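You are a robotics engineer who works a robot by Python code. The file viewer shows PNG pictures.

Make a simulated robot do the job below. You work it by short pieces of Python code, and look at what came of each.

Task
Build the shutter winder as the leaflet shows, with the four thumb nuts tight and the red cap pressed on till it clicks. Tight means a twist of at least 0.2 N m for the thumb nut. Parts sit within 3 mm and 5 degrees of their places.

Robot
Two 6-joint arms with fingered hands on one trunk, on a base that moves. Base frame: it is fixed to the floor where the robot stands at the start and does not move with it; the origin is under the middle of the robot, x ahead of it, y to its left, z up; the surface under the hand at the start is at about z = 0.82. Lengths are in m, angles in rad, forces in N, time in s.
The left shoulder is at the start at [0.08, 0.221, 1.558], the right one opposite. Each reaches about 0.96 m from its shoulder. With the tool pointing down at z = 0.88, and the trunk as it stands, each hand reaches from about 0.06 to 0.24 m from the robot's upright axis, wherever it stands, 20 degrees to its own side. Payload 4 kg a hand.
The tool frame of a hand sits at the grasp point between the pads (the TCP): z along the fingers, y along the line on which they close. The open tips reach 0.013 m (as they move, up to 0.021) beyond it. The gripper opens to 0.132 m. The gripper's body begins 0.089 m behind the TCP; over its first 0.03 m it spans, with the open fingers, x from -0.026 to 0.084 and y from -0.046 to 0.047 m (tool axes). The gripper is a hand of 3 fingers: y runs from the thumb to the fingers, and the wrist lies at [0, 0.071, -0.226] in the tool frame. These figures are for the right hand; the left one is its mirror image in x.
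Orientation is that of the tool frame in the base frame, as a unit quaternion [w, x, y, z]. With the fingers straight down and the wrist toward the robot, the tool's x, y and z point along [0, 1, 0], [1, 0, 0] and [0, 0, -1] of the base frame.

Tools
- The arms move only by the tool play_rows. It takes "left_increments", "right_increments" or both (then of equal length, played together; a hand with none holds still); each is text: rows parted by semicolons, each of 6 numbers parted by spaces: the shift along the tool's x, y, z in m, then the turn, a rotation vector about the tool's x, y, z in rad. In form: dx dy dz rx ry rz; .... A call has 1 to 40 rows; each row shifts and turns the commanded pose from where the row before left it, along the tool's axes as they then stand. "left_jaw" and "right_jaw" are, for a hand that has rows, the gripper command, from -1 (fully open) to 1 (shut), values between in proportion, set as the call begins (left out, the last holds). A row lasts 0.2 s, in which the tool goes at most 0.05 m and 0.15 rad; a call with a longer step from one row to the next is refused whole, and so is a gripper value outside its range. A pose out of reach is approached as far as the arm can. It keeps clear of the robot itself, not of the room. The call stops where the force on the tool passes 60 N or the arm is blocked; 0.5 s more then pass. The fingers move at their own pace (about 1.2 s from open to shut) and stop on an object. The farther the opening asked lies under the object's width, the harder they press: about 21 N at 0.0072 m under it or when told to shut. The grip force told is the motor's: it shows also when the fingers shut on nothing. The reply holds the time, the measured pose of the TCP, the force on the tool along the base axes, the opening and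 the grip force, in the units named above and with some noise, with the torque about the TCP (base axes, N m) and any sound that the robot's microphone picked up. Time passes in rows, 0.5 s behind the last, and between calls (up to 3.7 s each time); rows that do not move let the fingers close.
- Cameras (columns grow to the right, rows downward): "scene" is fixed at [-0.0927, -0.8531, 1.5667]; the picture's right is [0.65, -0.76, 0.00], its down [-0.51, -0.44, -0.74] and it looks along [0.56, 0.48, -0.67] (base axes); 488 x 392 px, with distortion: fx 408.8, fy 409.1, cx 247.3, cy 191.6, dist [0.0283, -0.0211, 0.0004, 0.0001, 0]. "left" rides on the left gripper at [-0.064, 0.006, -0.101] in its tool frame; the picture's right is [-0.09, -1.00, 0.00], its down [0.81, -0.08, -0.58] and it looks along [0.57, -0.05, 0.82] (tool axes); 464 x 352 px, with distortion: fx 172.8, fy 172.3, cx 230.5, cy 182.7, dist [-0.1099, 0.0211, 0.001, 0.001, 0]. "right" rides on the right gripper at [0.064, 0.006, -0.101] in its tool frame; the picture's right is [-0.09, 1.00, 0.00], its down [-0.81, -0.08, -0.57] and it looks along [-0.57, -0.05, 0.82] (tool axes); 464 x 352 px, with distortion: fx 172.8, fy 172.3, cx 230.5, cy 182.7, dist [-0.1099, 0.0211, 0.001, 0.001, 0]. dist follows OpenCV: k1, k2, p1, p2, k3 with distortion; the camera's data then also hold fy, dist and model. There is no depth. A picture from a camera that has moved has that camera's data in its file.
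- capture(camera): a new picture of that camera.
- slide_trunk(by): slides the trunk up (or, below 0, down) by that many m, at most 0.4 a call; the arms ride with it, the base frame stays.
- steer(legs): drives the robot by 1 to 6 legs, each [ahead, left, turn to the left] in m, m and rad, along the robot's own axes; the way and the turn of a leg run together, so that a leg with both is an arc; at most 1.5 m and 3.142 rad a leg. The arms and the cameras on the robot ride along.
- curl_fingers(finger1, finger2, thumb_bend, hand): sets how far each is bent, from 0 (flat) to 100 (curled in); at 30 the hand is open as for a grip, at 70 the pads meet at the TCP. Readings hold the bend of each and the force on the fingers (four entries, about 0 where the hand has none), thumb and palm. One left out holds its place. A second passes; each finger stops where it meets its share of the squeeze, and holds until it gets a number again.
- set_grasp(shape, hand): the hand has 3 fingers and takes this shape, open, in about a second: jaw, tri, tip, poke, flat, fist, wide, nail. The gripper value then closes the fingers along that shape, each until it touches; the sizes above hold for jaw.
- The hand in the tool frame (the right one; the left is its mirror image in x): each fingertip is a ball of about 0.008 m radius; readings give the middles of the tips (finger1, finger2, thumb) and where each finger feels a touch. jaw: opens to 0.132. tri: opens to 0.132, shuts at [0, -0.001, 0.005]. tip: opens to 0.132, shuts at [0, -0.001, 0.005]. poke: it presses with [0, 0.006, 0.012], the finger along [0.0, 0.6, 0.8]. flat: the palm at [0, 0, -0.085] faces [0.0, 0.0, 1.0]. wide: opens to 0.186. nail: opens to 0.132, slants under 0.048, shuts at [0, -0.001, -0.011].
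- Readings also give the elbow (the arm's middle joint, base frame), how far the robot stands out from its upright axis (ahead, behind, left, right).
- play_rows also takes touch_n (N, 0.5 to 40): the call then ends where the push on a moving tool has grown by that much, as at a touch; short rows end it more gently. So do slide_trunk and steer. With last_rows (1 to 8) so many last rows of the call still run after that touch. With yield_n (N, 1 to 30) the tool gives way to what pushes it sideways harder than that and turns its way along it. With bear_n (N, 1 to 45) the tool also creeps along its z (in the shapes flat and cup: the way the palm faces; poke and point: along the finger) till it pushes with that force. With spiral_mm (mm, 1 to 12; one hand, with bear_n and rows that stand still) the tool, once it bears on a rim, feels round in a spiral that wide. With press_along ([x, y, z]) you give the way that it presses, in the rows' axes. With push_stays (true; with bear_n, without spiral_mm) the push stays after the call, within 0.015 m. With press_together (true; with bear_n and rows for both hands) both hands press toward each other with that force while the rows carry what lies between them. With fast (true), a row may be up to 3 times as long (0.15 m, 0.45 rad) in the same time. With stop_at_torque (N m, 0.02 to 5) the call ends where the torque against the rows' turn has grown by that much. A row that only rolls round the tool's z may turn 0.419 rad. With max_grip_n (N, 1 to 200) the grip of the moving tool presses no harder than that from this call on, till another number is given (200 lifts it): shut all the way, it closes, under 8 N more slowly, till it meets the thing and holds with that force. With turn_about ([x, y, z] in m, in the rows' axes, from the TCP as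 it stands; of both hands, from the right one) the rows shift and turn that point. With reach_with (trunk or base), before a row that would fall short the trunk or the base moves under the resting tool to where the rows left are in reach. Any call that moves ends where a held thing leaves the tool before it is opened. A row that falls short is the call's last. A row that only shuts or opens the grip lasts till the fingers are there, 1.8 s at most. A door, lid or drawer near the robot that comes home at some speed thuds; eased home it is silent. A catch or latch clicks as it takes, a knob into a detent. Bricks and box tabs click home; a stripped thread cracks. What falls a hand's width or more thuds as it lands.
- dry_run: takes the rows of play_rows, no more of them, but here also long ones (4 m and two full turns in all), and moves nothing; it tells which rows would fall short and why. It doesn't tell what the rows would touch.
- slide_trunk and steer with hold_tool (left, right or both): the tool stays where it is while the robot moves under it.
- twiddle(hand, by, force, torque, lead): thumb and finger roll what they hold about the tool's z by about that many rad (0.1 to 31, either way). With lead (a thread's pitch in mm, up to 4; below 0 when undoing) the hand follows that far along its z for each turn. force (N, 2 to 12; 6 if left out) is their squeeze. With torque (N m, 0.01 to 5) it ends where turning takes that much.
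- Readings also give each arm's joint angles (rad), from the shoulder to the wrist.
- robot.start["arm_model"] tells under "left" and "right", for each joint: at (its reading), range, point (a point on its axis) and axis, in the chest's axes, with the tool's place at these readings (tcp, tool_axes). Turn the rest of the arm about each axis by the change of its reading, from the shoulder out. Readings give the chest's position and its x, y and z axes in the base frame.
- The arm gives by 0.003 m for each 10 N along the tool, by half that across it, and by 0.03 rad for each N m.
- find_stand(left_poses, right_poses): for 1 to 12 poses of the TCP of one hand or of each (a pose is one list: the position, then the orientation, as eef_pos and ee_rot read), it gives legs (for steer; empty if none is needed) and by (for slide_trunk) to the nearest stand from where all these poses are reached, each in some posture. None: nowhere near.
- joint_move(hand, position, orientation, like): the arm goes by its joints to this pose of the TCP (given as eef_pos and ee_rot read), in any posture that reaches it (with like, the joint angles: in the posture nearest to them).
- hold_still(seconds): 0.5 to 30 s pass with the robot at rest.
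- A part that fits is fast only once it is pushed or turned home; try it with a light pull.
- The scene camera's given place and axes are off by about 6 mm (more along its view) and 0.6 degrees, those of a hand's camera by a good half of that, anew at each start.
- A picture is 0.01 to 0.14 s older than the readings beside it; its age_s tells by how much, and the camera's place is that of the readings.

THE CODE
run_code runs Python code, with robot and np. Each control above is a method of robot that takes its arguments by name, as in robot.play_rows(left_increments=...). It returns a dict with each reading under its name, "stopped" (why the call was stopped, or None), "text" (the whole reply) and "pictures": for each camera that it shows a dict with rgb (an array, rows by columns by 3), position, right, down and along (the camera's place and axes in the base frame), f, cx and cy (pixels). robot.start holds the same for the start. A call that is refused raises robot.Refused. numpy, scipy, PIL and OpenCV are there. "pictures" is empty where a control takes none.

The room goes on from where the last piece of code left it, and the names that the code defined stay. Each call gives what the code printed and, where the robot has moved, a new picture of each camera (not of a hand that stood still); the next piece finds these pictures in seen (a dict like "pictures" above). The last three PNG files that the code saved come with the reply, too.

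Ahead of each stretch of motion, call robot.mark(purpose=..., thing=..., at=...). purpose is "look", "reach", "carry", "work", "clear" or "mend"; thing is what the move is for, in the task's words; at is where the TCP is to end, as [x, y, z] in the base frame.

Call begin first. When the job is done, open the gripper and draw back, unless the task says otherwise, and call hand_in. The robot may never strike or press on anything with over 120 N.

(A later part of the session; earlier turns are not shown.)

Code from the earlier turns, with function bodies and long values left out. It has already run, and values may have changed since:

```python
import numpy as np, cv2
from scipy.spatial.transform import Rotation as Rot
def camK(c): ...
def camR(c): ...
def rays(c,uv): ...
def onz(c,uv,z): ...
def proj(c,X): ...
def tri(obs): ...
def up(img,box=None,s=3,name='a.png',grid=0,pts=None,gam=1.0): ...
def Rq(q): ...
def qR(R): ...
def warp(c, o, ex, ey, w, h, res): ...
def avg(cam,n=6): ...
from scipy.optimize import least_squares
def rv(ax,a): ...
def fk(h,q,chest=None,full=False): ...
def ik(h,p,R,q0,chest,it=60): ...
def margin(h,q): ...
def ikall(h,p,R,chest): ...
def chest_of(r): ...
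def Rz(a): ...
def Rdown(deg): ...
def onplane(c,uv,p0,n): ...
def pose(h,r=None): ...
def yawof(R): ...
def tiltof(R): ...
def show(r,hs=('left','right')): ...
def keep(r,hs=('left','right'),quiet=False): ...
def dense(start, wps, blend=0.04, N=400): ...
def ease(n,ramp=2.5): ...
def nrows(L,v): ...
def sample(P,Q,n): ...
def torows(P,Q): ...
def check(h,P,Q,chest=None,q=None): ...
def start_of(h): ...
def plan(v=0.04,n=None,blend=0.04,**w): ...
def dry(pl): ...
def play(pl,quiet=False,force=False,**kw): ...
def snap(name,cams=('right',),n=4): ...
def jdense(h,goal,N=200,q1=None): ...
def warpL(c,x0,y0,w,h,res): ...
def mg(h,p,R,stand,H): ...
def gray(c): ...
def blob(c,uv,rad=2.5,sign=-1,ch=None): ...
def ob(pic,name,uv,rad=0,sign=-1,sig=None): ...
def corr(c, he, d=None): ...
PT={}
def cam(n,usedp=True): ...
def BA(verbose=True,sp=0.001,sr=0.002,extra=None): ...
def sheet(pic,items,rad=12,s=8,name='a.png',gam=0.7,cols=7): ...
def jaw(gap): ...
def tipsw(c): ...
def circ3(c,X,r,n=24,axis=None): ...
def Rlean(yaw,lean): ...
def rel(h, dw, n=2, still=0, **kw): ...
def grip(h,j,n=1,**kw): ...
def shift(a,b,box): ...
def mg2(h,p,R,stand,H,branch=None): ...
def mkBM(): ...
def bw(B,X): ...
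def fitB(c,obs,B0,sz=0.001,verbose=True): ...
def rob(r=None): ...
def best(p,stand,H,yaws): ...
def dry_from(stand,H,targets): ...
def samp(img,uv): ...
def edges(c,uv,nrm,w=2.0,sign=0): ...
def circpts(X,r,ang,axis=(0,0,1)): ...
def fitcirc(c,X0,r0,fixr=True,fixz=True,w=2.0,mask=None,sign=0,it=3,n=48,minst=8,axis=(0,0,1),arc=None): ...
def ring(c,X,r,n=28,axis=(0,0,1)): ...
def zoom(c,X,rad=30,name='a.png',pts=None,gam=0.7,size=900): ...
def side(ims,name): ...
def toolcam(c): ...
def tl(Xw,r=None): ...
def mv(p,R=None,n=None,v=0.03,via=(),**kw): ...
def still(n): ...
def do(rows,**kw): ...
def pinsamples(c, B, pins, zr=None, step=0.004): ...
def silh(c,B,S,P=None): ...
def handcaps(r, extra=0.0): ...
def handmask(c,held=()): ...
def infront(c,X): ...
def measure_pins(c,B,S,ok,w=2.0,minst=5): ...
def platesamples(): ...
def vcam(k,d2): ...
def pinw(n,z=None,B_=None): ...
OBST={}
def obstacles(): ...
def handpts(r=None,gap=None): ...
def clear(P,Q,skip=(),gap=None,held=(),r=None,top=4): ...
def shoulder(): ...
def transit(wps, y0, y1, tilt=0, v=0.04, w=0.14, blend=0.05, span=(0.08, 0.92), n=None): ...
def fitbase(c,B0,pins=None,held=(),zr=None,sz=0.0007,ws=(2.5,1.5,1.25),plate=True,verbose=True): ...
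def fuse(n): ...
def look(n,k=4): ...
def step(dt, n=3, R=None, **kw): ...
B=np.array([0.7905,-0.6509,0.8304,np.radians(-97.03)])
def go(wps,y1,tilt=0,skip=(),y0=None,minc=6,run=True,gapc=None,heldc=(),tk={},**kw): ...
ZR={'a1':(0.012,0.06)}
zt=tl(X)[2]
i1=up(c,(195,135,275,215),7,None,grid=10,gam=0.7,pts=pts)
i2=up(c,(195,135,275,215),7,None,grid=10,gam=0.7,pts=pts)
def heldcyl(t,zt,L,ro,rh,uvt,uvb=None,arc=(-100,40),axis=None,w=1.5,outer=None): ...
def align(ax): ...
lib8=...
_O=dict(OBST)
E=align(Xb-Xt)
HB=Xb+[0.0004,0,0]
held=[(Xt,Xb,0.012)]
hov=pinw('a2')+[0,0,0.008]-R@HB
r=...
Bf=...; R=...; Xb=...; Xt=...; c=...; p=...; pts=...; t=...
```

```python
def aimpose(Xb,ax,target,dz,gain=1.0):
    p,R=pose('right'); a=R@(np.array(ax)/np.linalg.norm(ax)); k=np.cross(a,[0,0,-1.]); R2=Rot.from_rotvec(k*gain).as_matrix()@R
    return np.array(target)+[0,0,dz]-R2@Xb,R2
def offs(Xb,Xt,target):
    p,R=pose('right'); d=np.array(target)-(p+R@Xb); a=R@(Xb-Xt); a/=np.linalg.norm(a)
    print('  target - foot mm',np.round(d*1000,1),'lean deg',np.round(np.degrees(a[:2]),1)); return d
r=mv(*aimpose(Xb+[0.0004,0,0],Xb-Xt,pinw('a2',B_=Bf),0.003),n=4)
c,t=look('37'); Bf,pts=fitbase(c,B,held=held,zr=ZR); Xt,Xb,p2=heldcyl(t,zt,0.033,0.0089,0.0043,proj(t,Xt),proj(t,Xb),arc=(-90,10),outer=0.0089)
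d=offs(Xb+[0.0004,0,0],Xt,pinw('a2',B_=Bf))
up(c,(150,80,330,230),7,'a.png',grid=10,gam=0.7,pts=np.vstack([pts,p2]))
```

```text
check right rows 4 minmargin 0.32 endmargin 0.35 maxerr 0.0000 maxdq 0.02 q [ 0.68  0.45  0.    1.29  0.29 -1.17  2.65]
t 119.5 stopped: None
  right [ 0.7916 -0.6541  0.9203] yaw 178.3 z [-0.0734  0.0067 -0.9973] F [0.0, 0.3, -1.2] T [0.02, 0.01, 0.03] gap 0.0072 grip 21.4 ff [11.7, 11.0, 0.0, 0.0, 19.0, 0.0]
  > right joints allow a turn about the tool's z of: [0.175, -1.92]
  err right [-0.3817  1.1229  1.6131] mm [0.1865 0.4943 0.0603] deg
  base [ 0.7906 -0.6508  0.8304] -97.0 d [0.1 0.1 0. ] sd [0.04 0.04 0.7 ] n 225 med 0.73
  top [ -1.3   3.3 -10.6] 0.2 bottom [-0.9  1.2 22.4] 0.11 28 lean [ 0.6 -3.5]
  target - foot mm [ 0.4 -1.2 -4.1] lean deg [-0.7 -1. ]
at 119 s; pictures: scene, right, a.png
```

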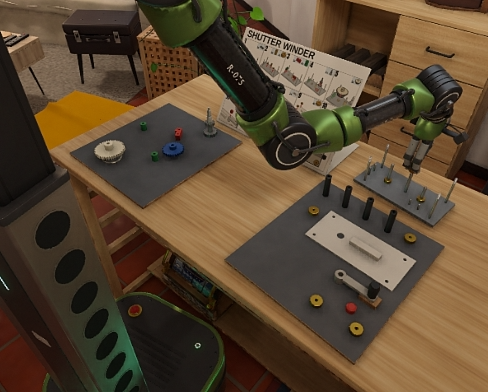

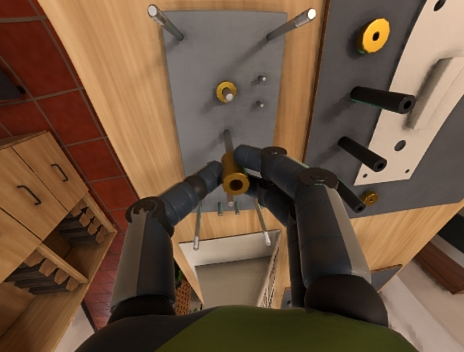

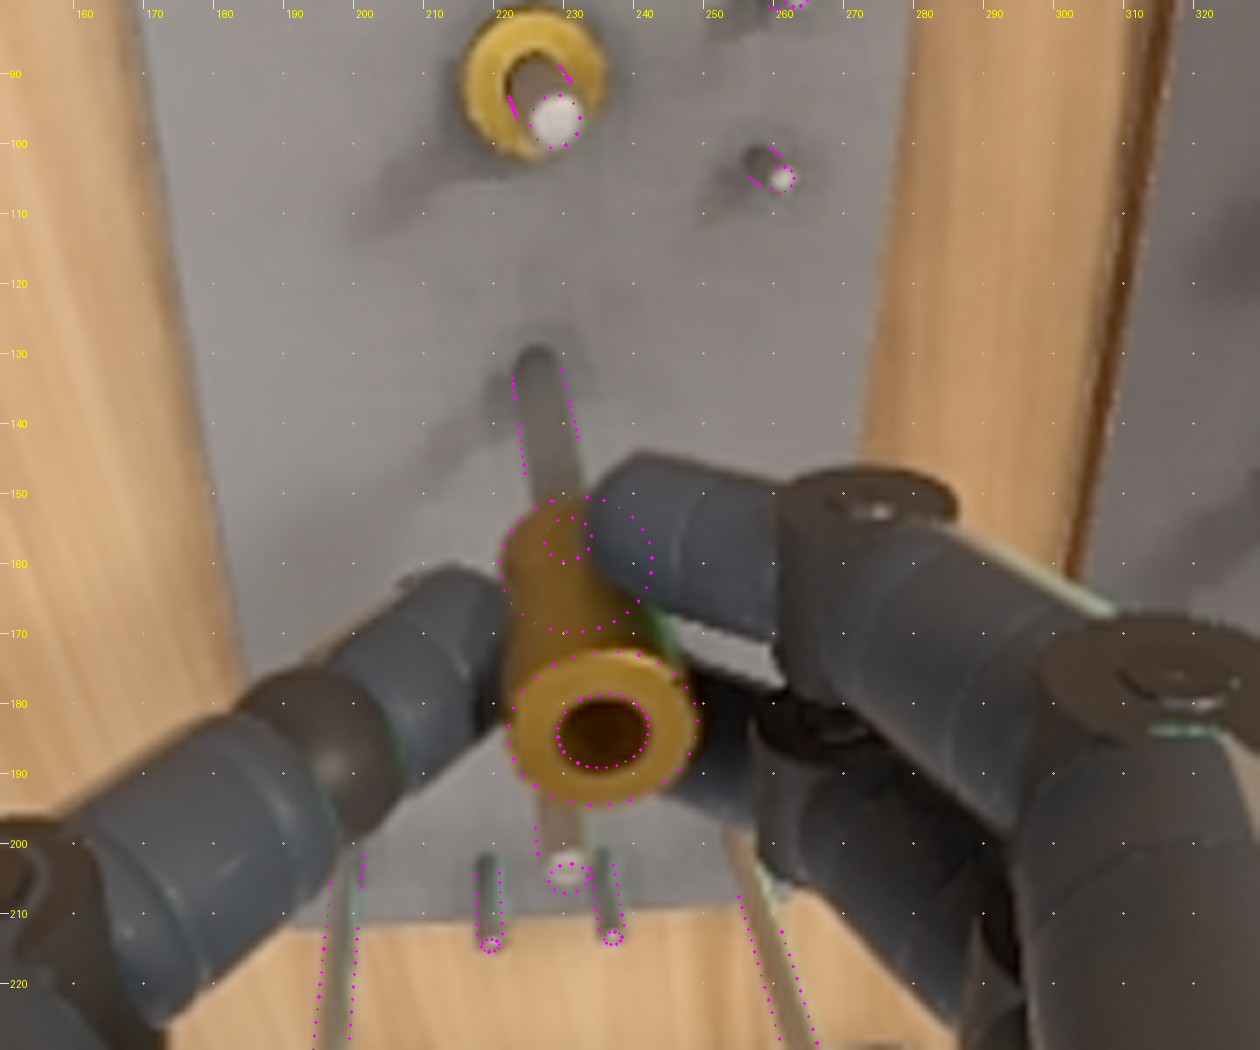

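```python
def wrows(steps):
    R=pose('right')[1]; return '; '.join('%.6f %.6f %.6f 0 0 0'%tuple(R.T@np.array(s,float)) for s in steps)
def down(d,total,slow=0.012,fine=0.002,coarse=0.005,**kw):
    S=[(d[0],d[1],-0.001)]; z=0.001
    while z<total-1e-6:
        s=min(fine if z<slow else coarse,total-z); S.append((0,0,-s)); z+=s
    z0=pose('right')[0][2]; r=do(wrows(S),**kw); print('  went down mm',round((z0-r['right_eef_pos'][2])*1000,1),'of',round(total*1000,1)); return r
p,R=pose('right'); print(clear([p+[0,0,-z] for z in np.linspace(0,0.066,6)],[R]*6,skip=('a2',),gap=0.03))
r=down(d,-d[2]+0.063-0.002,touch_n=5)
c,t=look('38'); Bf,pts=fitbase(c,B,held=held,zr=dict(ZR,a2=(0,0))); Xt,Xb,p2=heldcyl(t,zt,0.033,0.0089,0.0043,proj(t,Xt),proj(t,Xb),arc=(-90,10),outer=0.0089)
d=offs(Xb,Xt,pinw('a2',0,B_=Bf))
up(c,(150,100,330,250),7,'a.png',grid=10,gam=0.7)
```

```text
[('q1', 13.0), ('table', 13.2), ('w3', 21.0), ('a3', 24.0)]
t 123.5 stopped: None
  right [ 0.7929 -0.6555  0.8552] yaw 178.3 z [-0.0762  0.0068 -0.9971] F [-1.0, 0.9, -0.3] T [-0.05, -0.02, 0.0] gap 0.0074 grip 20.5 ff [12.4, 12.7, 0.0, 0.0, 18.8, 0.0]
  > right joints allow a turn about the tool's z of: [0.175, -1.222]
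  went down mm 64.5 of 65.1
  base [ 0.7909 -0.6513  0.8304] -96.92 d [ 0.4 -0.4  0. ] sd [0.03 0.03 0.7 ] n 186 med 0.54
  top [ -1.1   3.6 -10.6] 0.27 bottom [-1.3  0.7 22.4] 0.17 27 lean [-0.3 -4.9]
  target - foot mm [-0.6 -1.2 -2. ] lean deg [0.6 0.6]
at 124 s; pictures: scene, right, a.png
```

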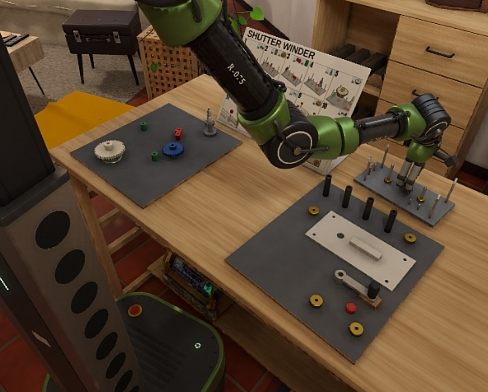

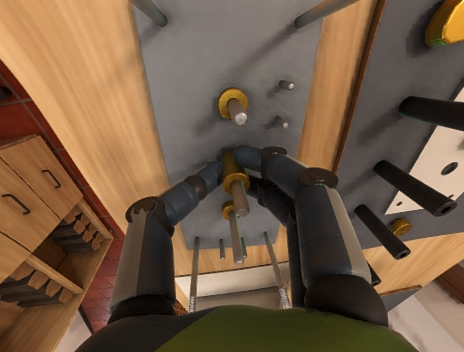

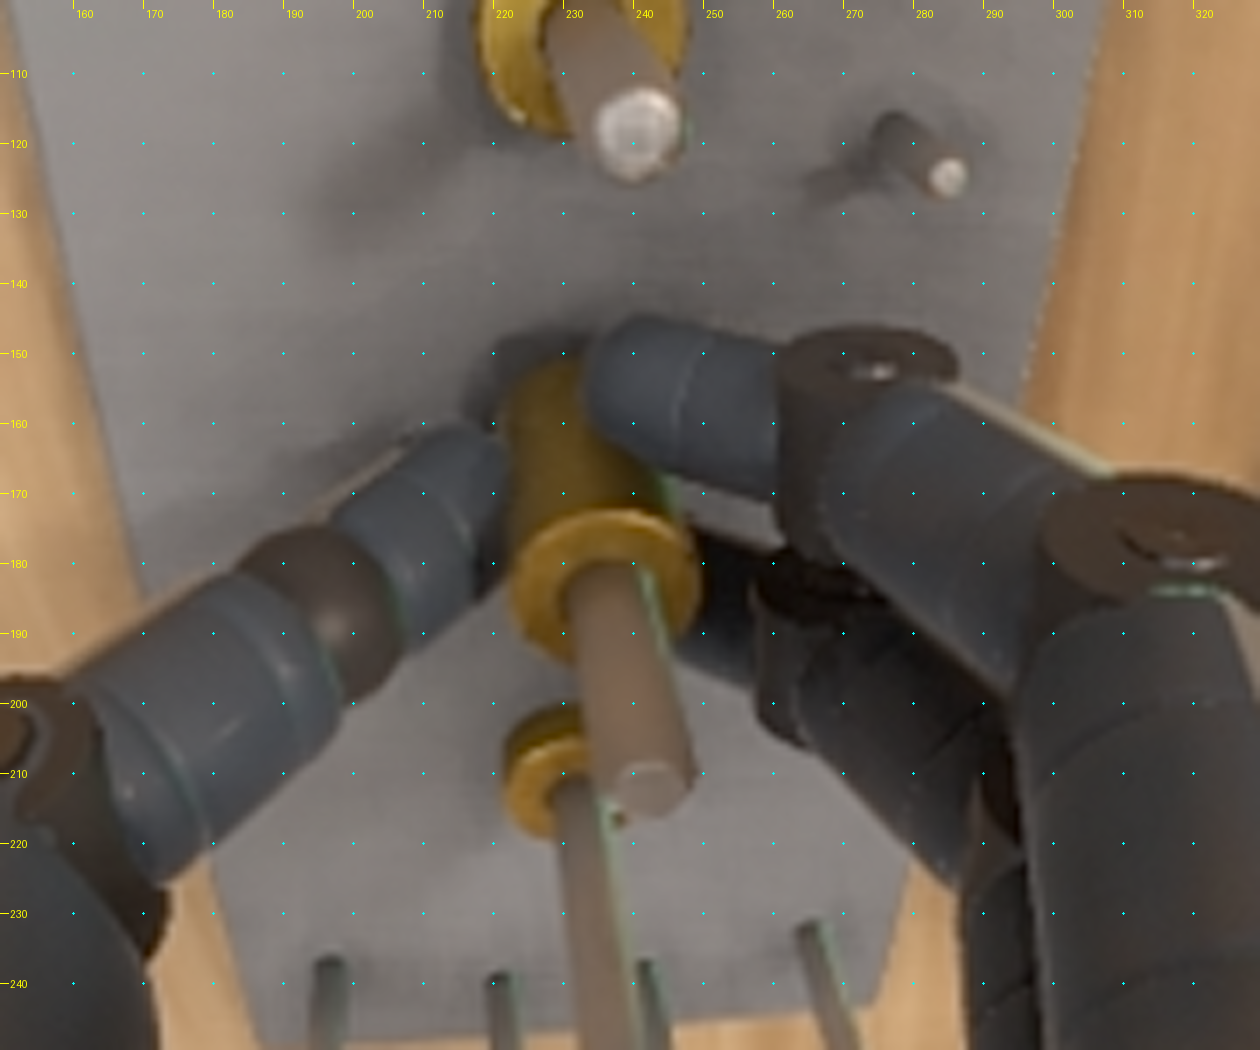

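```python
robot.mark(purpose='clear',thing='tall brass spacer',at=[0.793,-0.655,0.96])
r=grip('right',jaw(0.030),1)
c,t=look('39'); Bf,pts=fitbase(c,B,zr=dict(ZR,a2=(0.037,0.06)))
i1=up(c,(170,120,300,240),6,None,grid=10,gam=0.7,pts=np.vstack([ring(c,pinw('a2',0.033,Bf),0.009),ring(c,pinw('a2',0,Bf),0.009)])); i1.save('a.png')
ZR['a2']=(0.037,0.06); OBST['w2']=tuple(pinw('a2')[:2])+(0.009,0.83,0.864)
p,_=pose('right'); X=PT['pw1']; hov=np.r_[X[:2]+[0.002,0.002],0.885]
print(best(hov,rob(),1.448,[-30,-40]),best(np.r_[hov[:2],0.845],rob(),1.448,[-30]))
robot.mark(purpose='reach',thing='red pawl',at=[float(X[0]),float(X[1]),0.845])
r=go([(np.r_[p[:2],0.965],0.03),((0.62,-0.47,0.97),0.1),((0.555,-0.12,0.965),0.05),(np.r_[hov[:2],0.93],0.03),hov],-33,tk=dict(span=(0.13,0.97),v=0.047))
c,t=look('40',6)
zoom(c,(PT['pw1']+PT['pw2'])/2,40,'b.png',size=1200)
```

```text
t 124.7 stopped: None
  right [ 0.7934 -0.6544  0.8543] yaw 178.3 z [-0.0734  0.0067 -0.9973] F [0.2, -0.2, -0.1] T [-0.02, 0.04, -0.02] gap 0.0298 grip 0.0 ff [0.0, 0.0, 0.0, 0.0, 0.0, 0.0]
  > right joints allow a turn about the tool's z of: [0.175, -1.222]
  base [ 0.7905 -0.65    0.8304] -96.96 d [-0.   0.9 -0. ] sd [0.02 0.02 0.7 ] n 213 med 0.61
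[0.15, 0.25] [0.25]
  clear [('w2', 5.3), ('a2', 10.3), ('table', 12.9), ('q1', 13.0), ('w3', 19.8)]
Traceback (most recent call last):
  File "code58", line 10, in <module>
    r=go([(np.r_[p[:2],0.965],0.03),((0.62,-0.47,0.97),0.1),((0.555,-0.12,0.965),0.05),(np.r_[hov[:2],0.93],0.03),hov],-33,tk=dict(span=(0.13,0.97),v=0.047))
  File "code43", line 7, in go
    if min(v for k,v in cl if k!='table')<minc: raise Exception('too close')
                                                ^^^^^^^^^^^^^^^^^^^^^^^^^^^^
Exception: too close
at 125 s; pictures: scene, right, a.png
```

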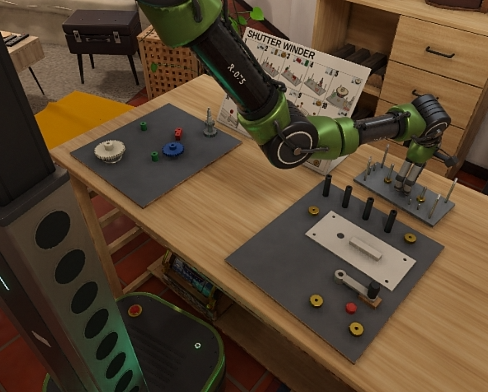

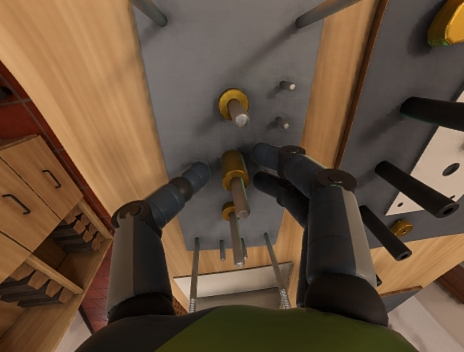

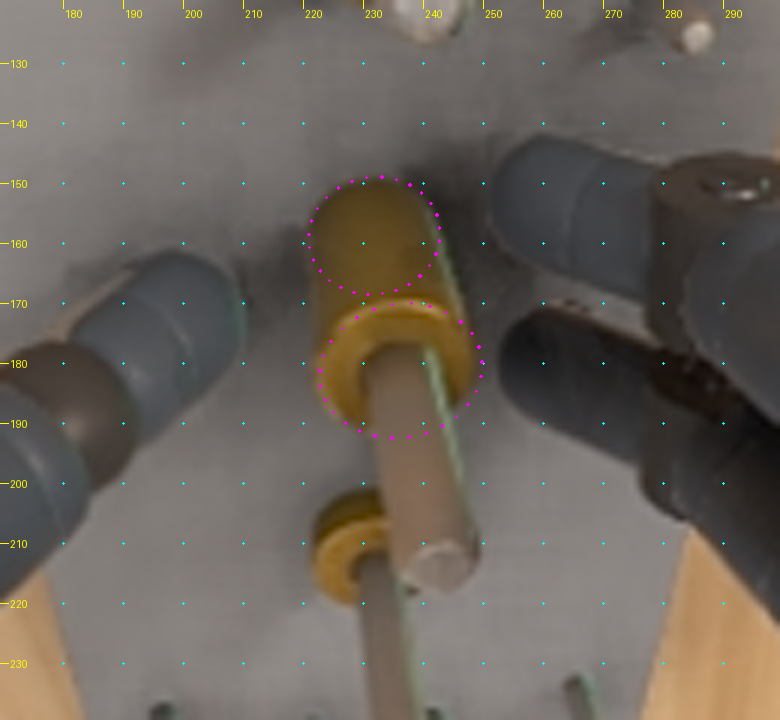

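```python
r=go([(np.r_[p[:2],0.965],0.03),((0.62,-0.47,0.97),0.1),((0.555,-0.12,0.965),0.05),(np.r_[hov[:2],0.92],0.03),hov],-33,skip=('w2',),tk=dict(span=(0.13,1.0),v=0.047))
c,t=look('40',6)
zoom(c,(PT['pw1']+PT['pw2'])/2,40,'b.png',size=1200)
```

```text
clear [('a2', 10.3), ('table', 12.9), ('q1', 13.0), ('w3', 19.8), ('sht', 21.2)]
  check right rows 25 minmargin 0.08 endmargin 0.18 maxerr 0.0000 maxdq 0.19 q [-0.55  0.33  0.    1.36  0.7  -1.82  1.46]
t 131.0 stopped: None
  right [ 0.5676 -0.0225  0.8836] yaw -33.0 z [ 0.0065 -0.0078 -0.9999] F [0.2, 0.7, -0.5] T [0.02, 0.02, 0.01] gap 0.0296 grip 0.2 ff [0.0, 0.0, 0.0, 0.0, 0.0, 0.0]
  > right joints allow a turn about the tool's z of: [1.571, -0.349]
  err right [-1.2645 -0.9109 -1.4   ] mm [-0.4488 -0.3741 -0.026 ] deg
at 131 s; pictures: scene, right, b.png
```

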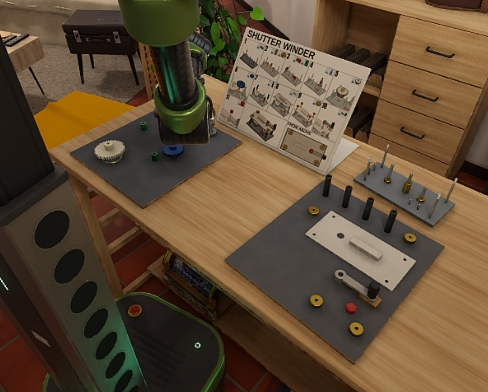

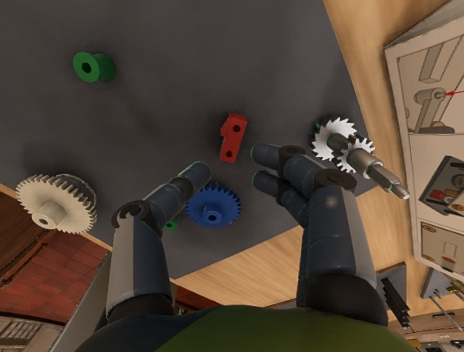

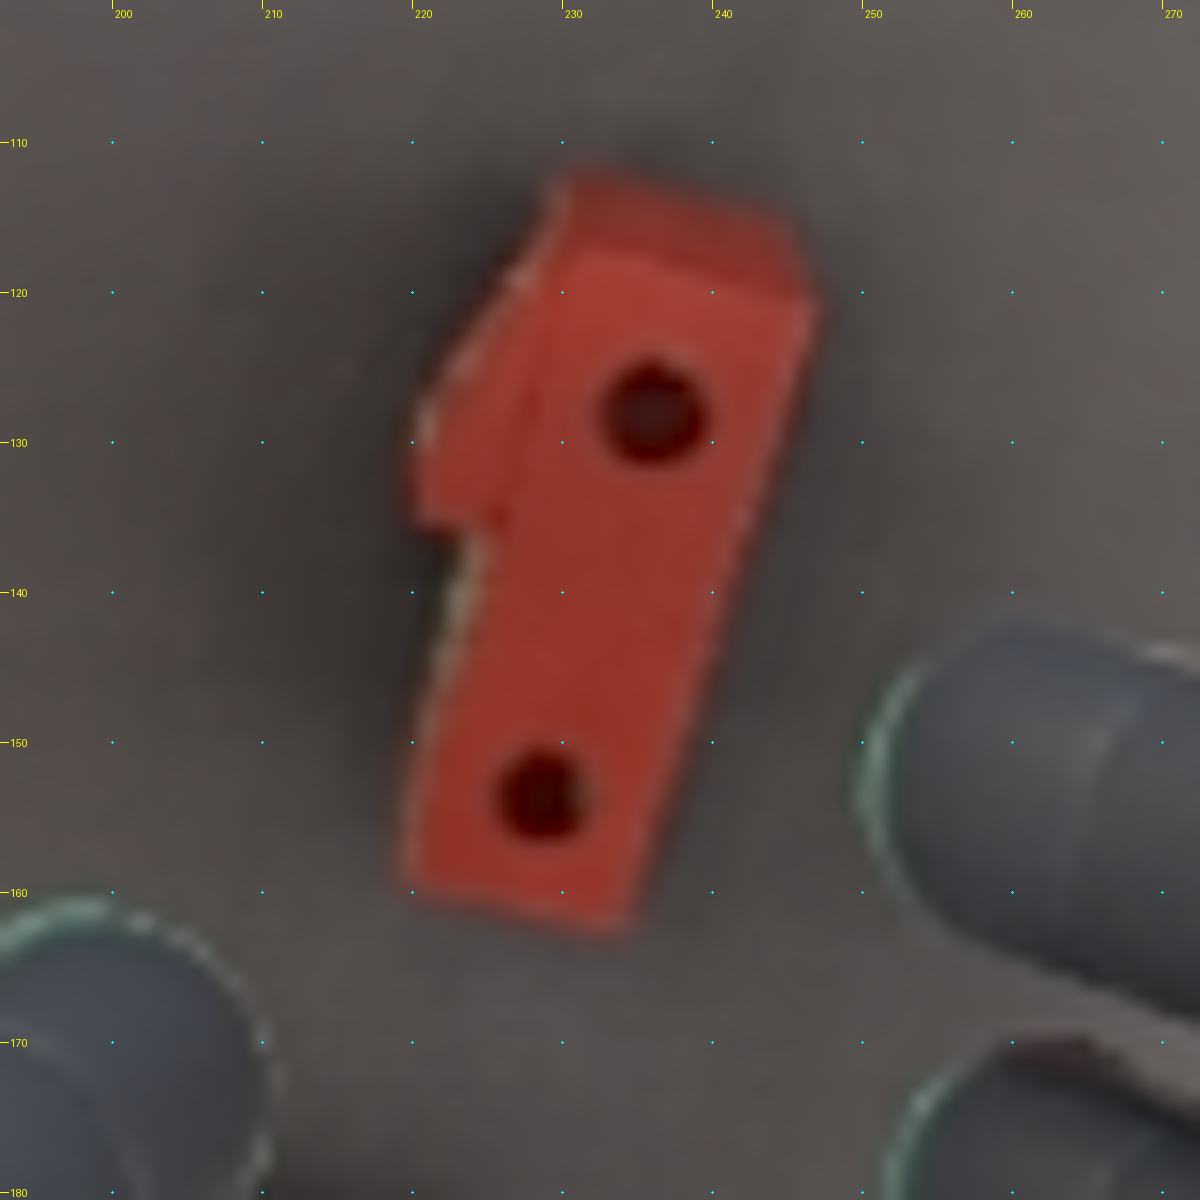

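```python
zP=0.8455
h2,r2,i2=fitcirc(c,onz(c,(236.1,128),zP),0.003,fixr=False,w=1.5); h1,r1,i1=fitcirc(c,onz(c,(228.7,153.6),zP),0.003,fixr=False,w=1.5)
print(h1,h2,r1,r2,np.linalg.norm(h2-h1),np.degrees(np.arctan2(*(h2-h1)[1::-1])))
PC=(h1+h2)/2; aP=np.arctan2(*(h2-h1)[1::-1]); RP=Rz(aP)
for n,uv,z in [('c1',(230,116.8),zP),('c2',(247.5,121),zP),('c3',(234.7,163.4),zP),('c4',(218.6,159.8),zP),('nose',(220.2,135.7),zP-0.002),('nosebase',(224.5,136.6),zP-0.002),('b1',(229.3,111.2),0.826),('b2',(245.4,114.8),0.826),('nb',(220.2,128),0.826)]: print(n,np.round(RP.T@(onz(c,uv,z)-PC)*1000,1))
ob('40R','pw1',proj(c,h1),sig=0.3); ob('40R','pw2',proj(c,h2),sig=0.3); ob('40R','g2',(86.3,68),5); ob('40R','blue',(211.7,215),3.5); ob('40R','drum',(43,222),3.5); ob('40R','sht',(406.5,196.3))
names=BA(False); print({n:PT[n] for n in ['g1','g2','blue','drum','pw1','pw2','sht']})
side([up(c,(300,100,420,215),8,None,grid=10,gam=0.7),up(c,(110,150,220,260),7,None,grid=10,gam=0.55)],'a.png')
for uv,x in [((184,173.5),0),((189,199),0)]: print(onplane(t,uv,(0,0,0),(1,0,0)))
```

```text
[ 0.5664 -0.0235  0.8455] [ 0.5857 -0.0092  0.8455] 0.0026437024935510875 0.0028423913525325263 0.024052843197117073 36.68854578834234
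c1 [19.8  7.2  0. ]
c2 [20.2 -7.3  0. ]
c3 [-20.1  -7.8   0. ]
c4 [-20.2   7.4   0. ]
nose [ 1.8 11.1 -2. ]
nosebase [ 1.9  7.4 -2. ]
b1 [ 19.9   7.6 -19.5]
b2 [ 20.6  -7.3 -19.5]
nb [  2.9  12.  -19.5]
{'g1': array([ 0.454 , -0.0491,  0.8481]), 'g2': array([0.5325, 0.0968, 0.848 ]), 'blue': array([ 0.5092, -0.0662,  0.8561]), 'drum': array([0.3796, 0.0538, 0.8763]), 'pw1': array([ 0.567 , -0.0232,  0.8451]), 'pw2': array([ 0.5863, -0.0089,  0.8451]), 'sht': array([ 0.6519, -0.0774,  0.92  ])}
[ 0.     -0.035   0.0067]
[ 0.     -0.0253 -0.024 ]
at 131 s; pictures: a.png
```

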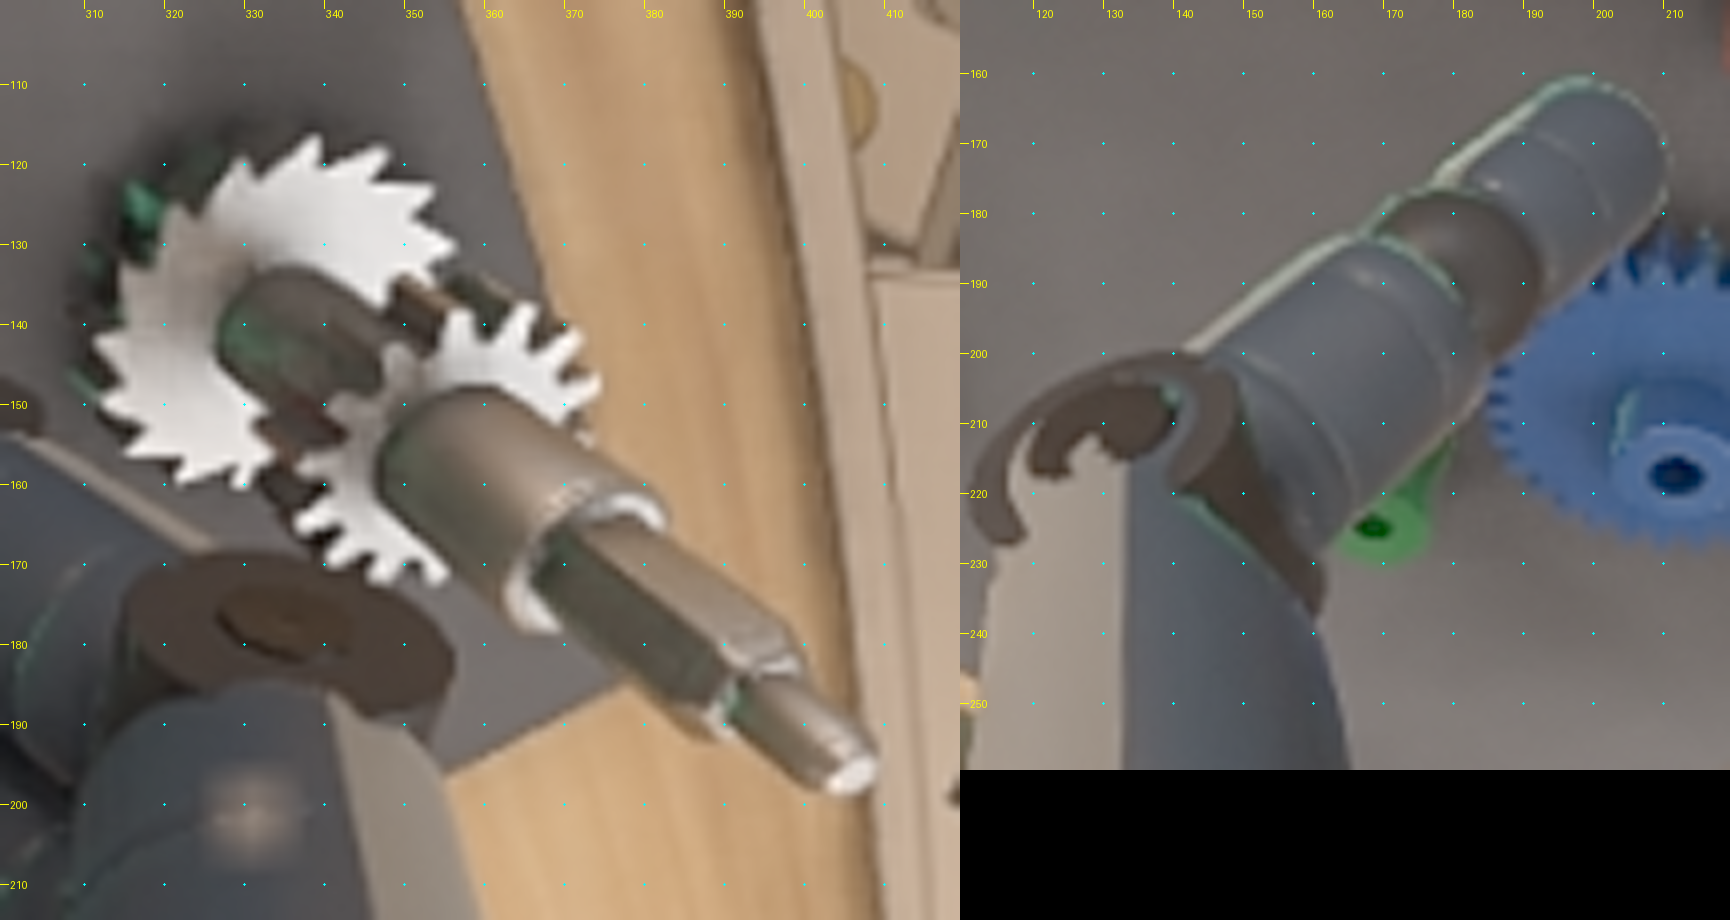

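```python
del OBST['pawl']
Rg=Rdown(np.degrees(aP)-90+20.5); tg=np.r_[(PC+RP@[-0.0056,0,0])[:2],0.8438]-Rg@[0,0.0022,0]
r=keep(robot.curl_fingers(hand='right',finger1=55.5),('right',)); print(r['right_fingertips'],r['right_bend'])
pl=plan(right=[(tg,Rg)],n=6); print(clear(*pl['right'])); r=play(pl,touch_n=3)
c,t=look('41',6)
def pawlpts(h1,h2,ax=(0,0,1.),H=0.0195):
    x=(h2-h1)/np.linalg.norm(h2-h1); z=np.array(ax,float); z=z-x*(x@z); z/=np.linalg.norm(z); y=np.cross(z,x); o_=(h1+h2)/2
    C=np.array([(-20,-7.5),(20,-7.5),(20,7.5),(-20,7.5),(-20,-7.5)])/1000; P=[]
    for zz in (0,-H):
        for a,b in zip(C[:-1],C[1:]):
            for u in np.linspace(0,1,8): q=a+(b-a)*u; P.append(o_+x*q[0]+y*q[1]+z*zz)
    return np.array(P)
h1,_,i1=fitcirc(c,h1,0.0028,w=2.5); h2,_,i2=fitcirc(c,h2,0.0028,w=2.5); print(tl(h1),tl(h2),i1['rms'],i2['rms'],np.linalg.norm(h2-h1),r['right_fingertips'])
up(c,(170,110,300,220),9,'a.png',grid=10,gam=0.7,pts=np.vstack([proj(c,pawlpts(h1,h2)),ring(c,h1,0.0028),ring(c,h2,0.0028)]))
```

```text
t 131.8 stopped: None
  right [ 0.5676 -0.0227  0.8837] yaw -33.2 z [ 0.0073 -0.0051 -1.    ] F [-0.1, 0.0, 0.3] T [-0.02, -0.01, 0.01] gap 0.0429 grip 0.1 ff [0.1, 0.0, 0.0, 0.1, 0.0, 0.0]
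[[0.012, 0.0329, 0.0063], [-0.0123, 0.023, 0.0049], [-0.0001, -0.0242, 0.0038]] [55.0, 61.0, 61.0]
[('table', 2.0), ('sht', 19.7), ('blue', 26.6), ('g2', 72.5)]
  check right rows 6 minmargin 0.19 endmargin 0.28 maxerr 0.0000 maxdq 0.04 q [-0.55  0.35  0.    1.21  0.68 -1.72  1.37]
t 134.1 stopped: None
  right [ 0.5705 -0.0193  0.843 ] yaw -32.5 z [-0.0035 -0.0019 -1.    ] F [0.1, -0.4, 0.0] T [0.02, 0.02, 0.0] gap 0.0429 grip 0.1 ff [0.1, 0.1, 0.0, 0.0, 0.1, 0.0]
  > right joints allow a turn about the tool's z of: [1.571, -0.524]
  err right [ 0.7779 -0.8009 -0.8   ] mm [-0.1097  0.2012  0.2975] deg
[-0.0063 -0.0006 -0.002 ] [ 0.0161  0.0078 -0.0021] 0.09 0.12 0.02404368707167206 [[0.012, 0.0329, 0.0063], [-0.0123, 0.023, 0.0049], [-0.0001, -0.0242, 0.0038]]
at 134 s; pictures: scene, right, a.png
```

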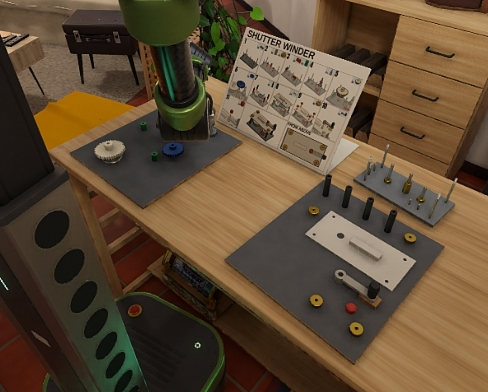

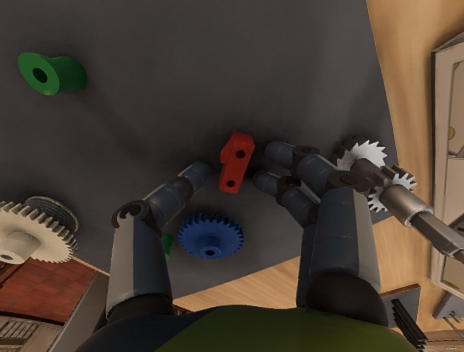

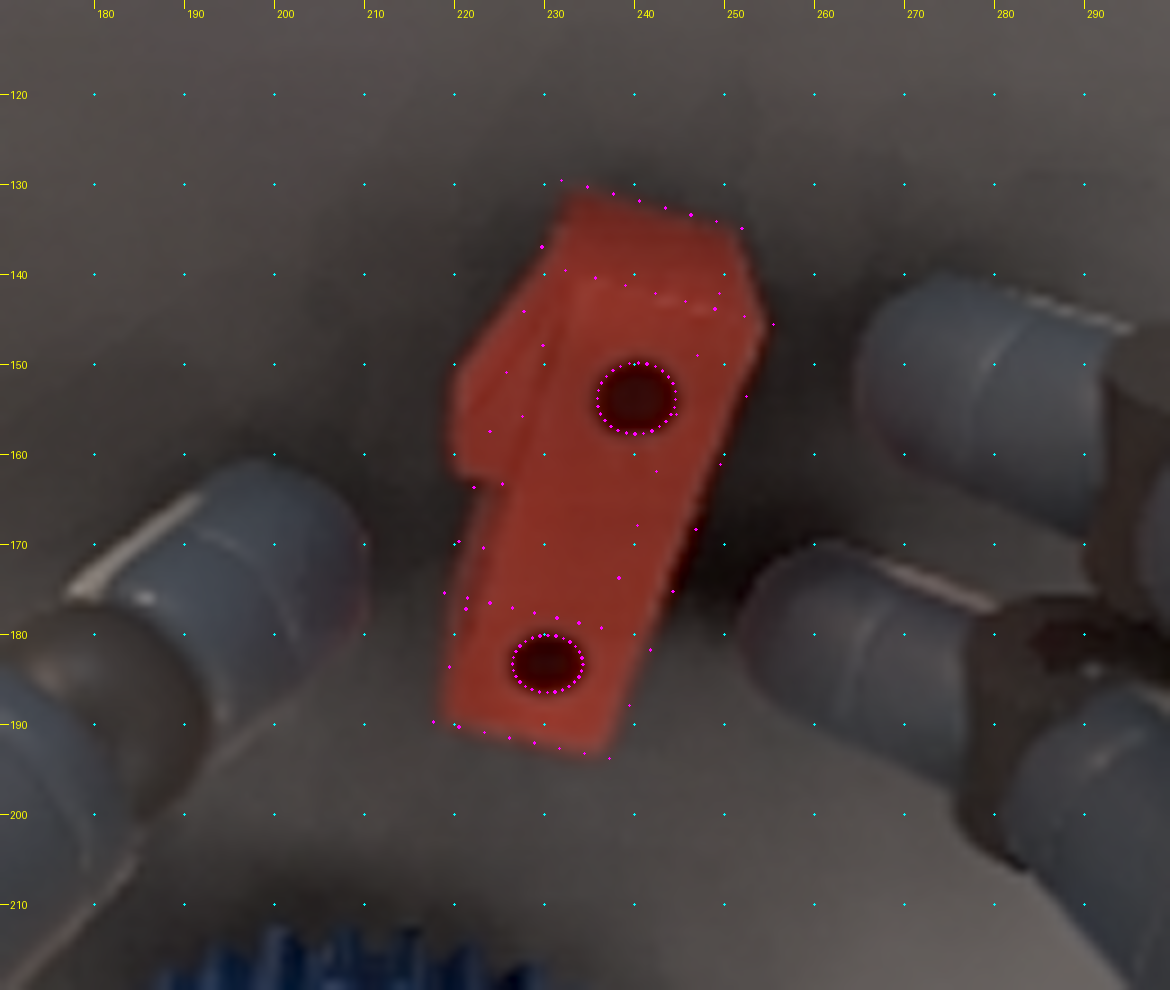

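```python
H1,H2=tl(h1),tl(h2)
r=keep(robot.curl_fingers(hand='right',finger1=63.3,finger2=70.2,thumb_bend=69.7),('right',)); print(r['right_fingertips'],r['right_bend'],r.get('right_touch'))
c,t=look('42'); i1=up(c,(190,115,280,205),7,None,grid=10,gam=0.7,pts=np.vstack([ring(t,H1,0.0028),ring(t,H2,0.0028)]))
robot.mark(purpose='carry',thing='red pawl',at=[float(v) for v in bw(B,[0.042,-0.032,0.018])])
r=rel('right',(0,0,0.010),2,2); print(r['right_fingertips'],r['right_bend'],r.get('right_touch'))
c,t=look('43'); i2=up(c,(190,115,280,205),7,None,grid=10,gam=0.7,pts=np.vstack([ring(t,H1,0.0028),ring(t,H2,0.0028)])); side([i1,i2],'a.png')
```

```text
t 135.5 stopped: None
  right [ 0.5713 -0.0199  0.8443] yaw -32.5 z [ 0.0019 -0.0035 -1.    ] F [0.5, 0.0, 3.5] T [-0.09, -0.07, 0.04] gap 0.0178 grip 9.0 ff [2.0, 8.5, 0.1, 0.0, 6.9, 0.1]
[[0.0125, 0.0204, 0.004], [-0.0115, 0.0129, 0.0079], [0.0004, -0.0114, 0.0035]] [63.0, 66.0, 68.0] [[0.013, 0.0131, 0.0041], [-0.0097, 0.009, 0.0106], [-0.0015, -0.0045, 0.0047]]
t 136.5 stopped: None
  right [ 0.5691 -0.0198  0.8535] yaw -32.5 z [-0.0008 -0.0027 -1.    ] F [1.4, -0.2, -0.6] T [0.02, 0.0, -0.02] gap 0.0174 grip 6.7 ff [2.1, 4.7, 0.0, 0.1, 6.7, 0.1]
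  > right joints allow a turn about the tool's z of: [1.571, -0.524]
[[0.0118, 0.0201, 0.0048], [-0.0115, 0.0129, 0.0079], [0.0004, -0.0114, 0.0035]] [63.0, 66.0, 68.0] [[0.0123, 0.0136, 0.0037], [-0.0104, 0.0077, 0.007], [-0.0025, -0.0038, 0.0034]]
at 136 s; pictures: scene, right, a.png
```

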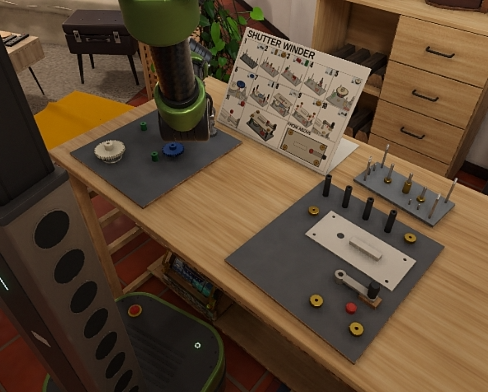

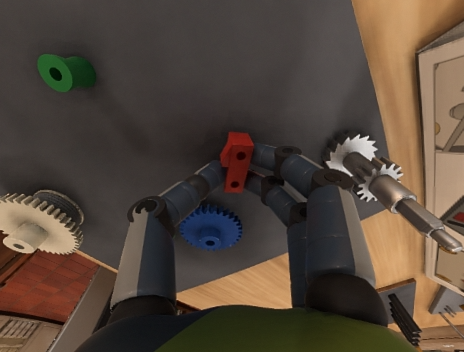

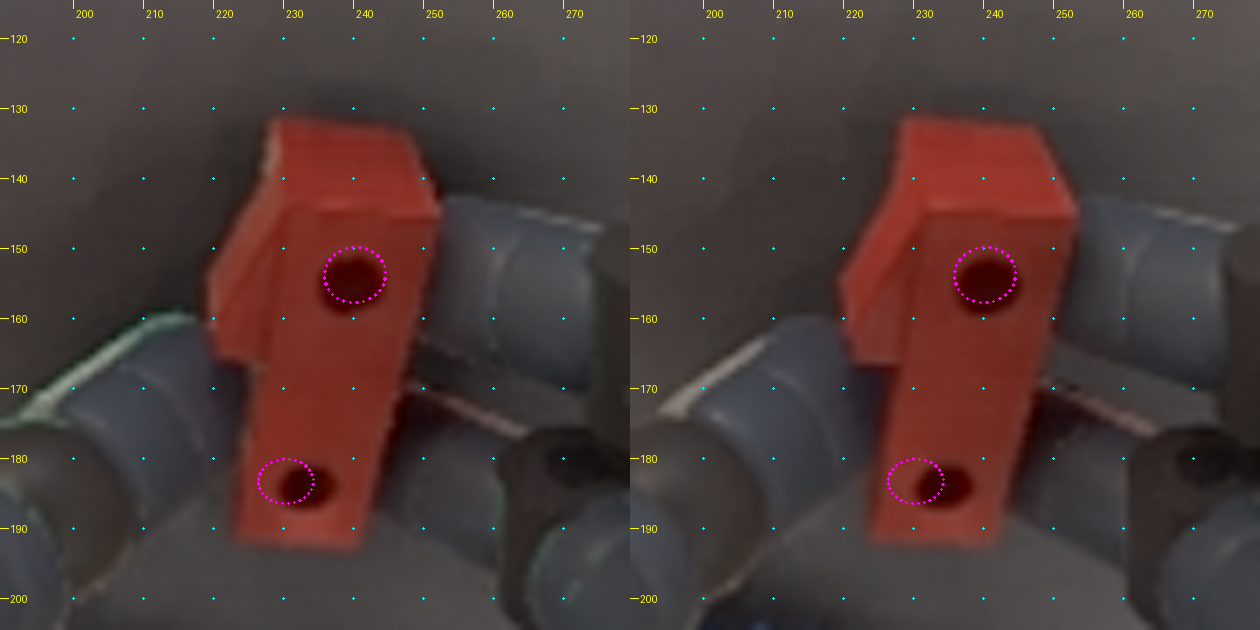

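```python
lib9=r'''
def seg(a,b,n=10,m=0.12):
    a=np.array(a,float)/1000;b=np.array(b,float)/1000; return [(a+(b-a)*u,(b-a)/np.linalg.norm(b-a)) for u in np.linspace(m,1-m,n)]
def cir(c_,r,n=16,a0=0,a1=360):
    return [((np.array(c_,float)+r*np.array([np.cos(a),np.sin(a),0]))/1000,np.array([-np.sin(a),np.cos(a),0])) for a in np.radians(np.linspace(a0,a1,n,endpoint=False))]
def pnp(c,X,uv,p0,R0_,prior=(0.003,0.2)):
    X=np.array(X,float)/1000
    f=lambda x:np.r_[((proj(c,X@(Rot.from_rotvec(x[3:]).as_matrix()@R0_).T+p0+x[:3])-np.array(uv))/0.5).ravel(),x[:3]/prior[0],x[3:]/prior[1]]
    s=least_squares(f,np.zeros(6),x_scale=0.001); print('  pnp res',np.round(s.fun[:-6]*0.5,1)); return p0+s.x[:3],Rot.from_rotvec(s.x[3:]).as_matrix()@R0_
def fitmodel(c,M,p0,R0_,ws=(1.5,1.25),sp=(0.002,)*3,sr=(0.1,)*3,mask=None,minst=4,verbose=True):
    X=np.array([m[0] for m in M]); D=np.array([m[1] for m in M]); x=np.zeros(6)
    def T(x): return p0+x[:3],Rot.from_rotvec(x[3:]).as_matrix()@R0_
    for w in ws:
        p,R=T(x); W=X@R.T+p; uv=proj(c,W); tg=proj(c,W+0.0005*D@R.T)-uv; nr=np.c_[tg[:,1],-tg[:,0]]; nr/=np.linalg.norm(nr,axis=1,keepdims=True)
        e,st=edges(c,uv,nr,w); ok=(st>minst)&infront(c,W)
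        if mask is not None: ok&=mask(uv)
        def f(x):
            p,R=T(x); d=((proj(c,X[ok]@R.T+p)-e[ok])*nr[ok]).sum(1)/0.3
            return np.r_[np.sign(d)*np.sqrt(np.log1p(d*d)),x[:3]/np.array(sp),x[3:]/np.array(sr)]
        s=least_squares(f,x,x_scale=0.001); x=s.x
    sd=np.sqrt(np.diag(np.linalg.inv(s.jac.T@s.jac))); p,R=T(x)
    if verbose: print('  fit p',np.round(p*1000,1),'sd',np.round(sd[:3]*1000,2),np.round(np.degrees(sd[3:]),2),'n',ok.sum(),'med',np.median(np.abs(s.fun[:-6])).round(2))
    return p,R,proj(c,X[ok]@R.T+p)
'''
open('lib9.py','w').write(lib9); exec(lib9)
HP=19.5
MP=cir((12,0,0),2.8)+cir((-12,0,0),2.8)+seg((20,7,0),(20,-7,0))+seg((20,-7,0),(-20,-7,0),20)+seg((-20,-7,0),(-20,7,0))+seg((-20,7,0),(-2,7,0))+seg((20,7,-HP),(20,-7,-HP))+seg((20,-7,0),(20,-7,-HP),8)
t41=toolcam(fuse('41R')); xx=(H2-H1)/np.linalg.norm(H2-H1); Rp0=np.c_[xx,np.cross([0,0,-1],xx),[0,0,-1]]; pp0=(H1+H2)/2
pa,Ra,_=fitmodel(t41,MP,pp0,Rp0); print('before',pp0,Ra[:,0],Ra[:,2])
pp,Rp=pnp(t,[(12,0,0),(-12,0,0),(20,7,0),(20,-7,0),(-20,-7,0),(-20,7,0),(20,7,-HP),(20,-7,-HP)],[(240.8,155.3),(234.4,184),(231.7,144.2),(253.6,144.8),(242,192.7),(223.7,192.2),(228.3,131.2),(247.5,132.4)],pp0,Rp0)
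pp,Rp,pts=fitmodel(t,MP,pp,Rp); print('X',Rp[:,0],'Z',Rp[:,2])
T=np.array(r['right_fingertips']); print('tips in pawl',np.round((T-pp)@Rp*1000,1))
up(c,(200,115,280,205),12,'a.png',grid=10,gam=0.7,pts=pts)
# hand pose that seats the pawl
Rw=Rz(B[3]); pw=bw(B,[0.048,-0.034,HP/1000]); Rh=Rw@Rp.T; ph=pw-Rh@pp; print('yaw',yawof(Rh),'tilt',tiltof(Rh))
for dz in [0,0.008,0.016,0.03]: print(dz,clear([ph+[0,0,dz]],[Rh],top=6))
```

```text
fit p [ 4.7  3.6 -1.6] sd [0.12 0.04 0.23] [0.58 0.34 0.21] n 97 med 0.34
before [ 0.0049  0.0036 -0.0021] [0.9345 0.3559 0.0105] [ 0.0125  0.004  -0.9999]
  pnp res [-0.2  0.3  0.3  0.2 -0.  -0.7  0.1  0.5 -0.  -0.2  0.1 -0.1 -0.2 -0.3 -0.   0.3]
  fit p [ 3.4  5.  -1.7] sd [0.12 0.05 0.23] [0.59 0.29 0.21] n 100 med 0.41
X [ 0.9668  0.2447 -0.0735] Z [-0.0989  0.1044 -0.9896]
tips in pawl [[ 11.4 -13.4  -5.7]
 [-13.2 -12.3  -7.3]
 [ -7.3  14.5  -6.6]]
yaw -173.0941902301338 tilt 8.265219226540646
0 [('a3', -3.6), ('q1', 1.5), ('w3', 1.8), ('q2', 2.3), ('table', 7.2), ('w2', 13.5)]
0.008 [('a3', -3.6), ('q1', 2.4), ('q2', 3.7), ('w3', 8.0), ('w2', 13.7), ('table', 15.2)]
0.016 [('a3', -3.6), ('q1', 7.3), ('q2', 9.0), ('w3', 14.6), ('w2', 14.8), ('a2', 18.5)]
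0.03 [('a3', 0.3), ('a2', 18.5), ('q1', 19.6), ('q2', 21.3), ('w2', 21.5), ('s4', 22.7)]
at 136 s; pictures: a.png
```

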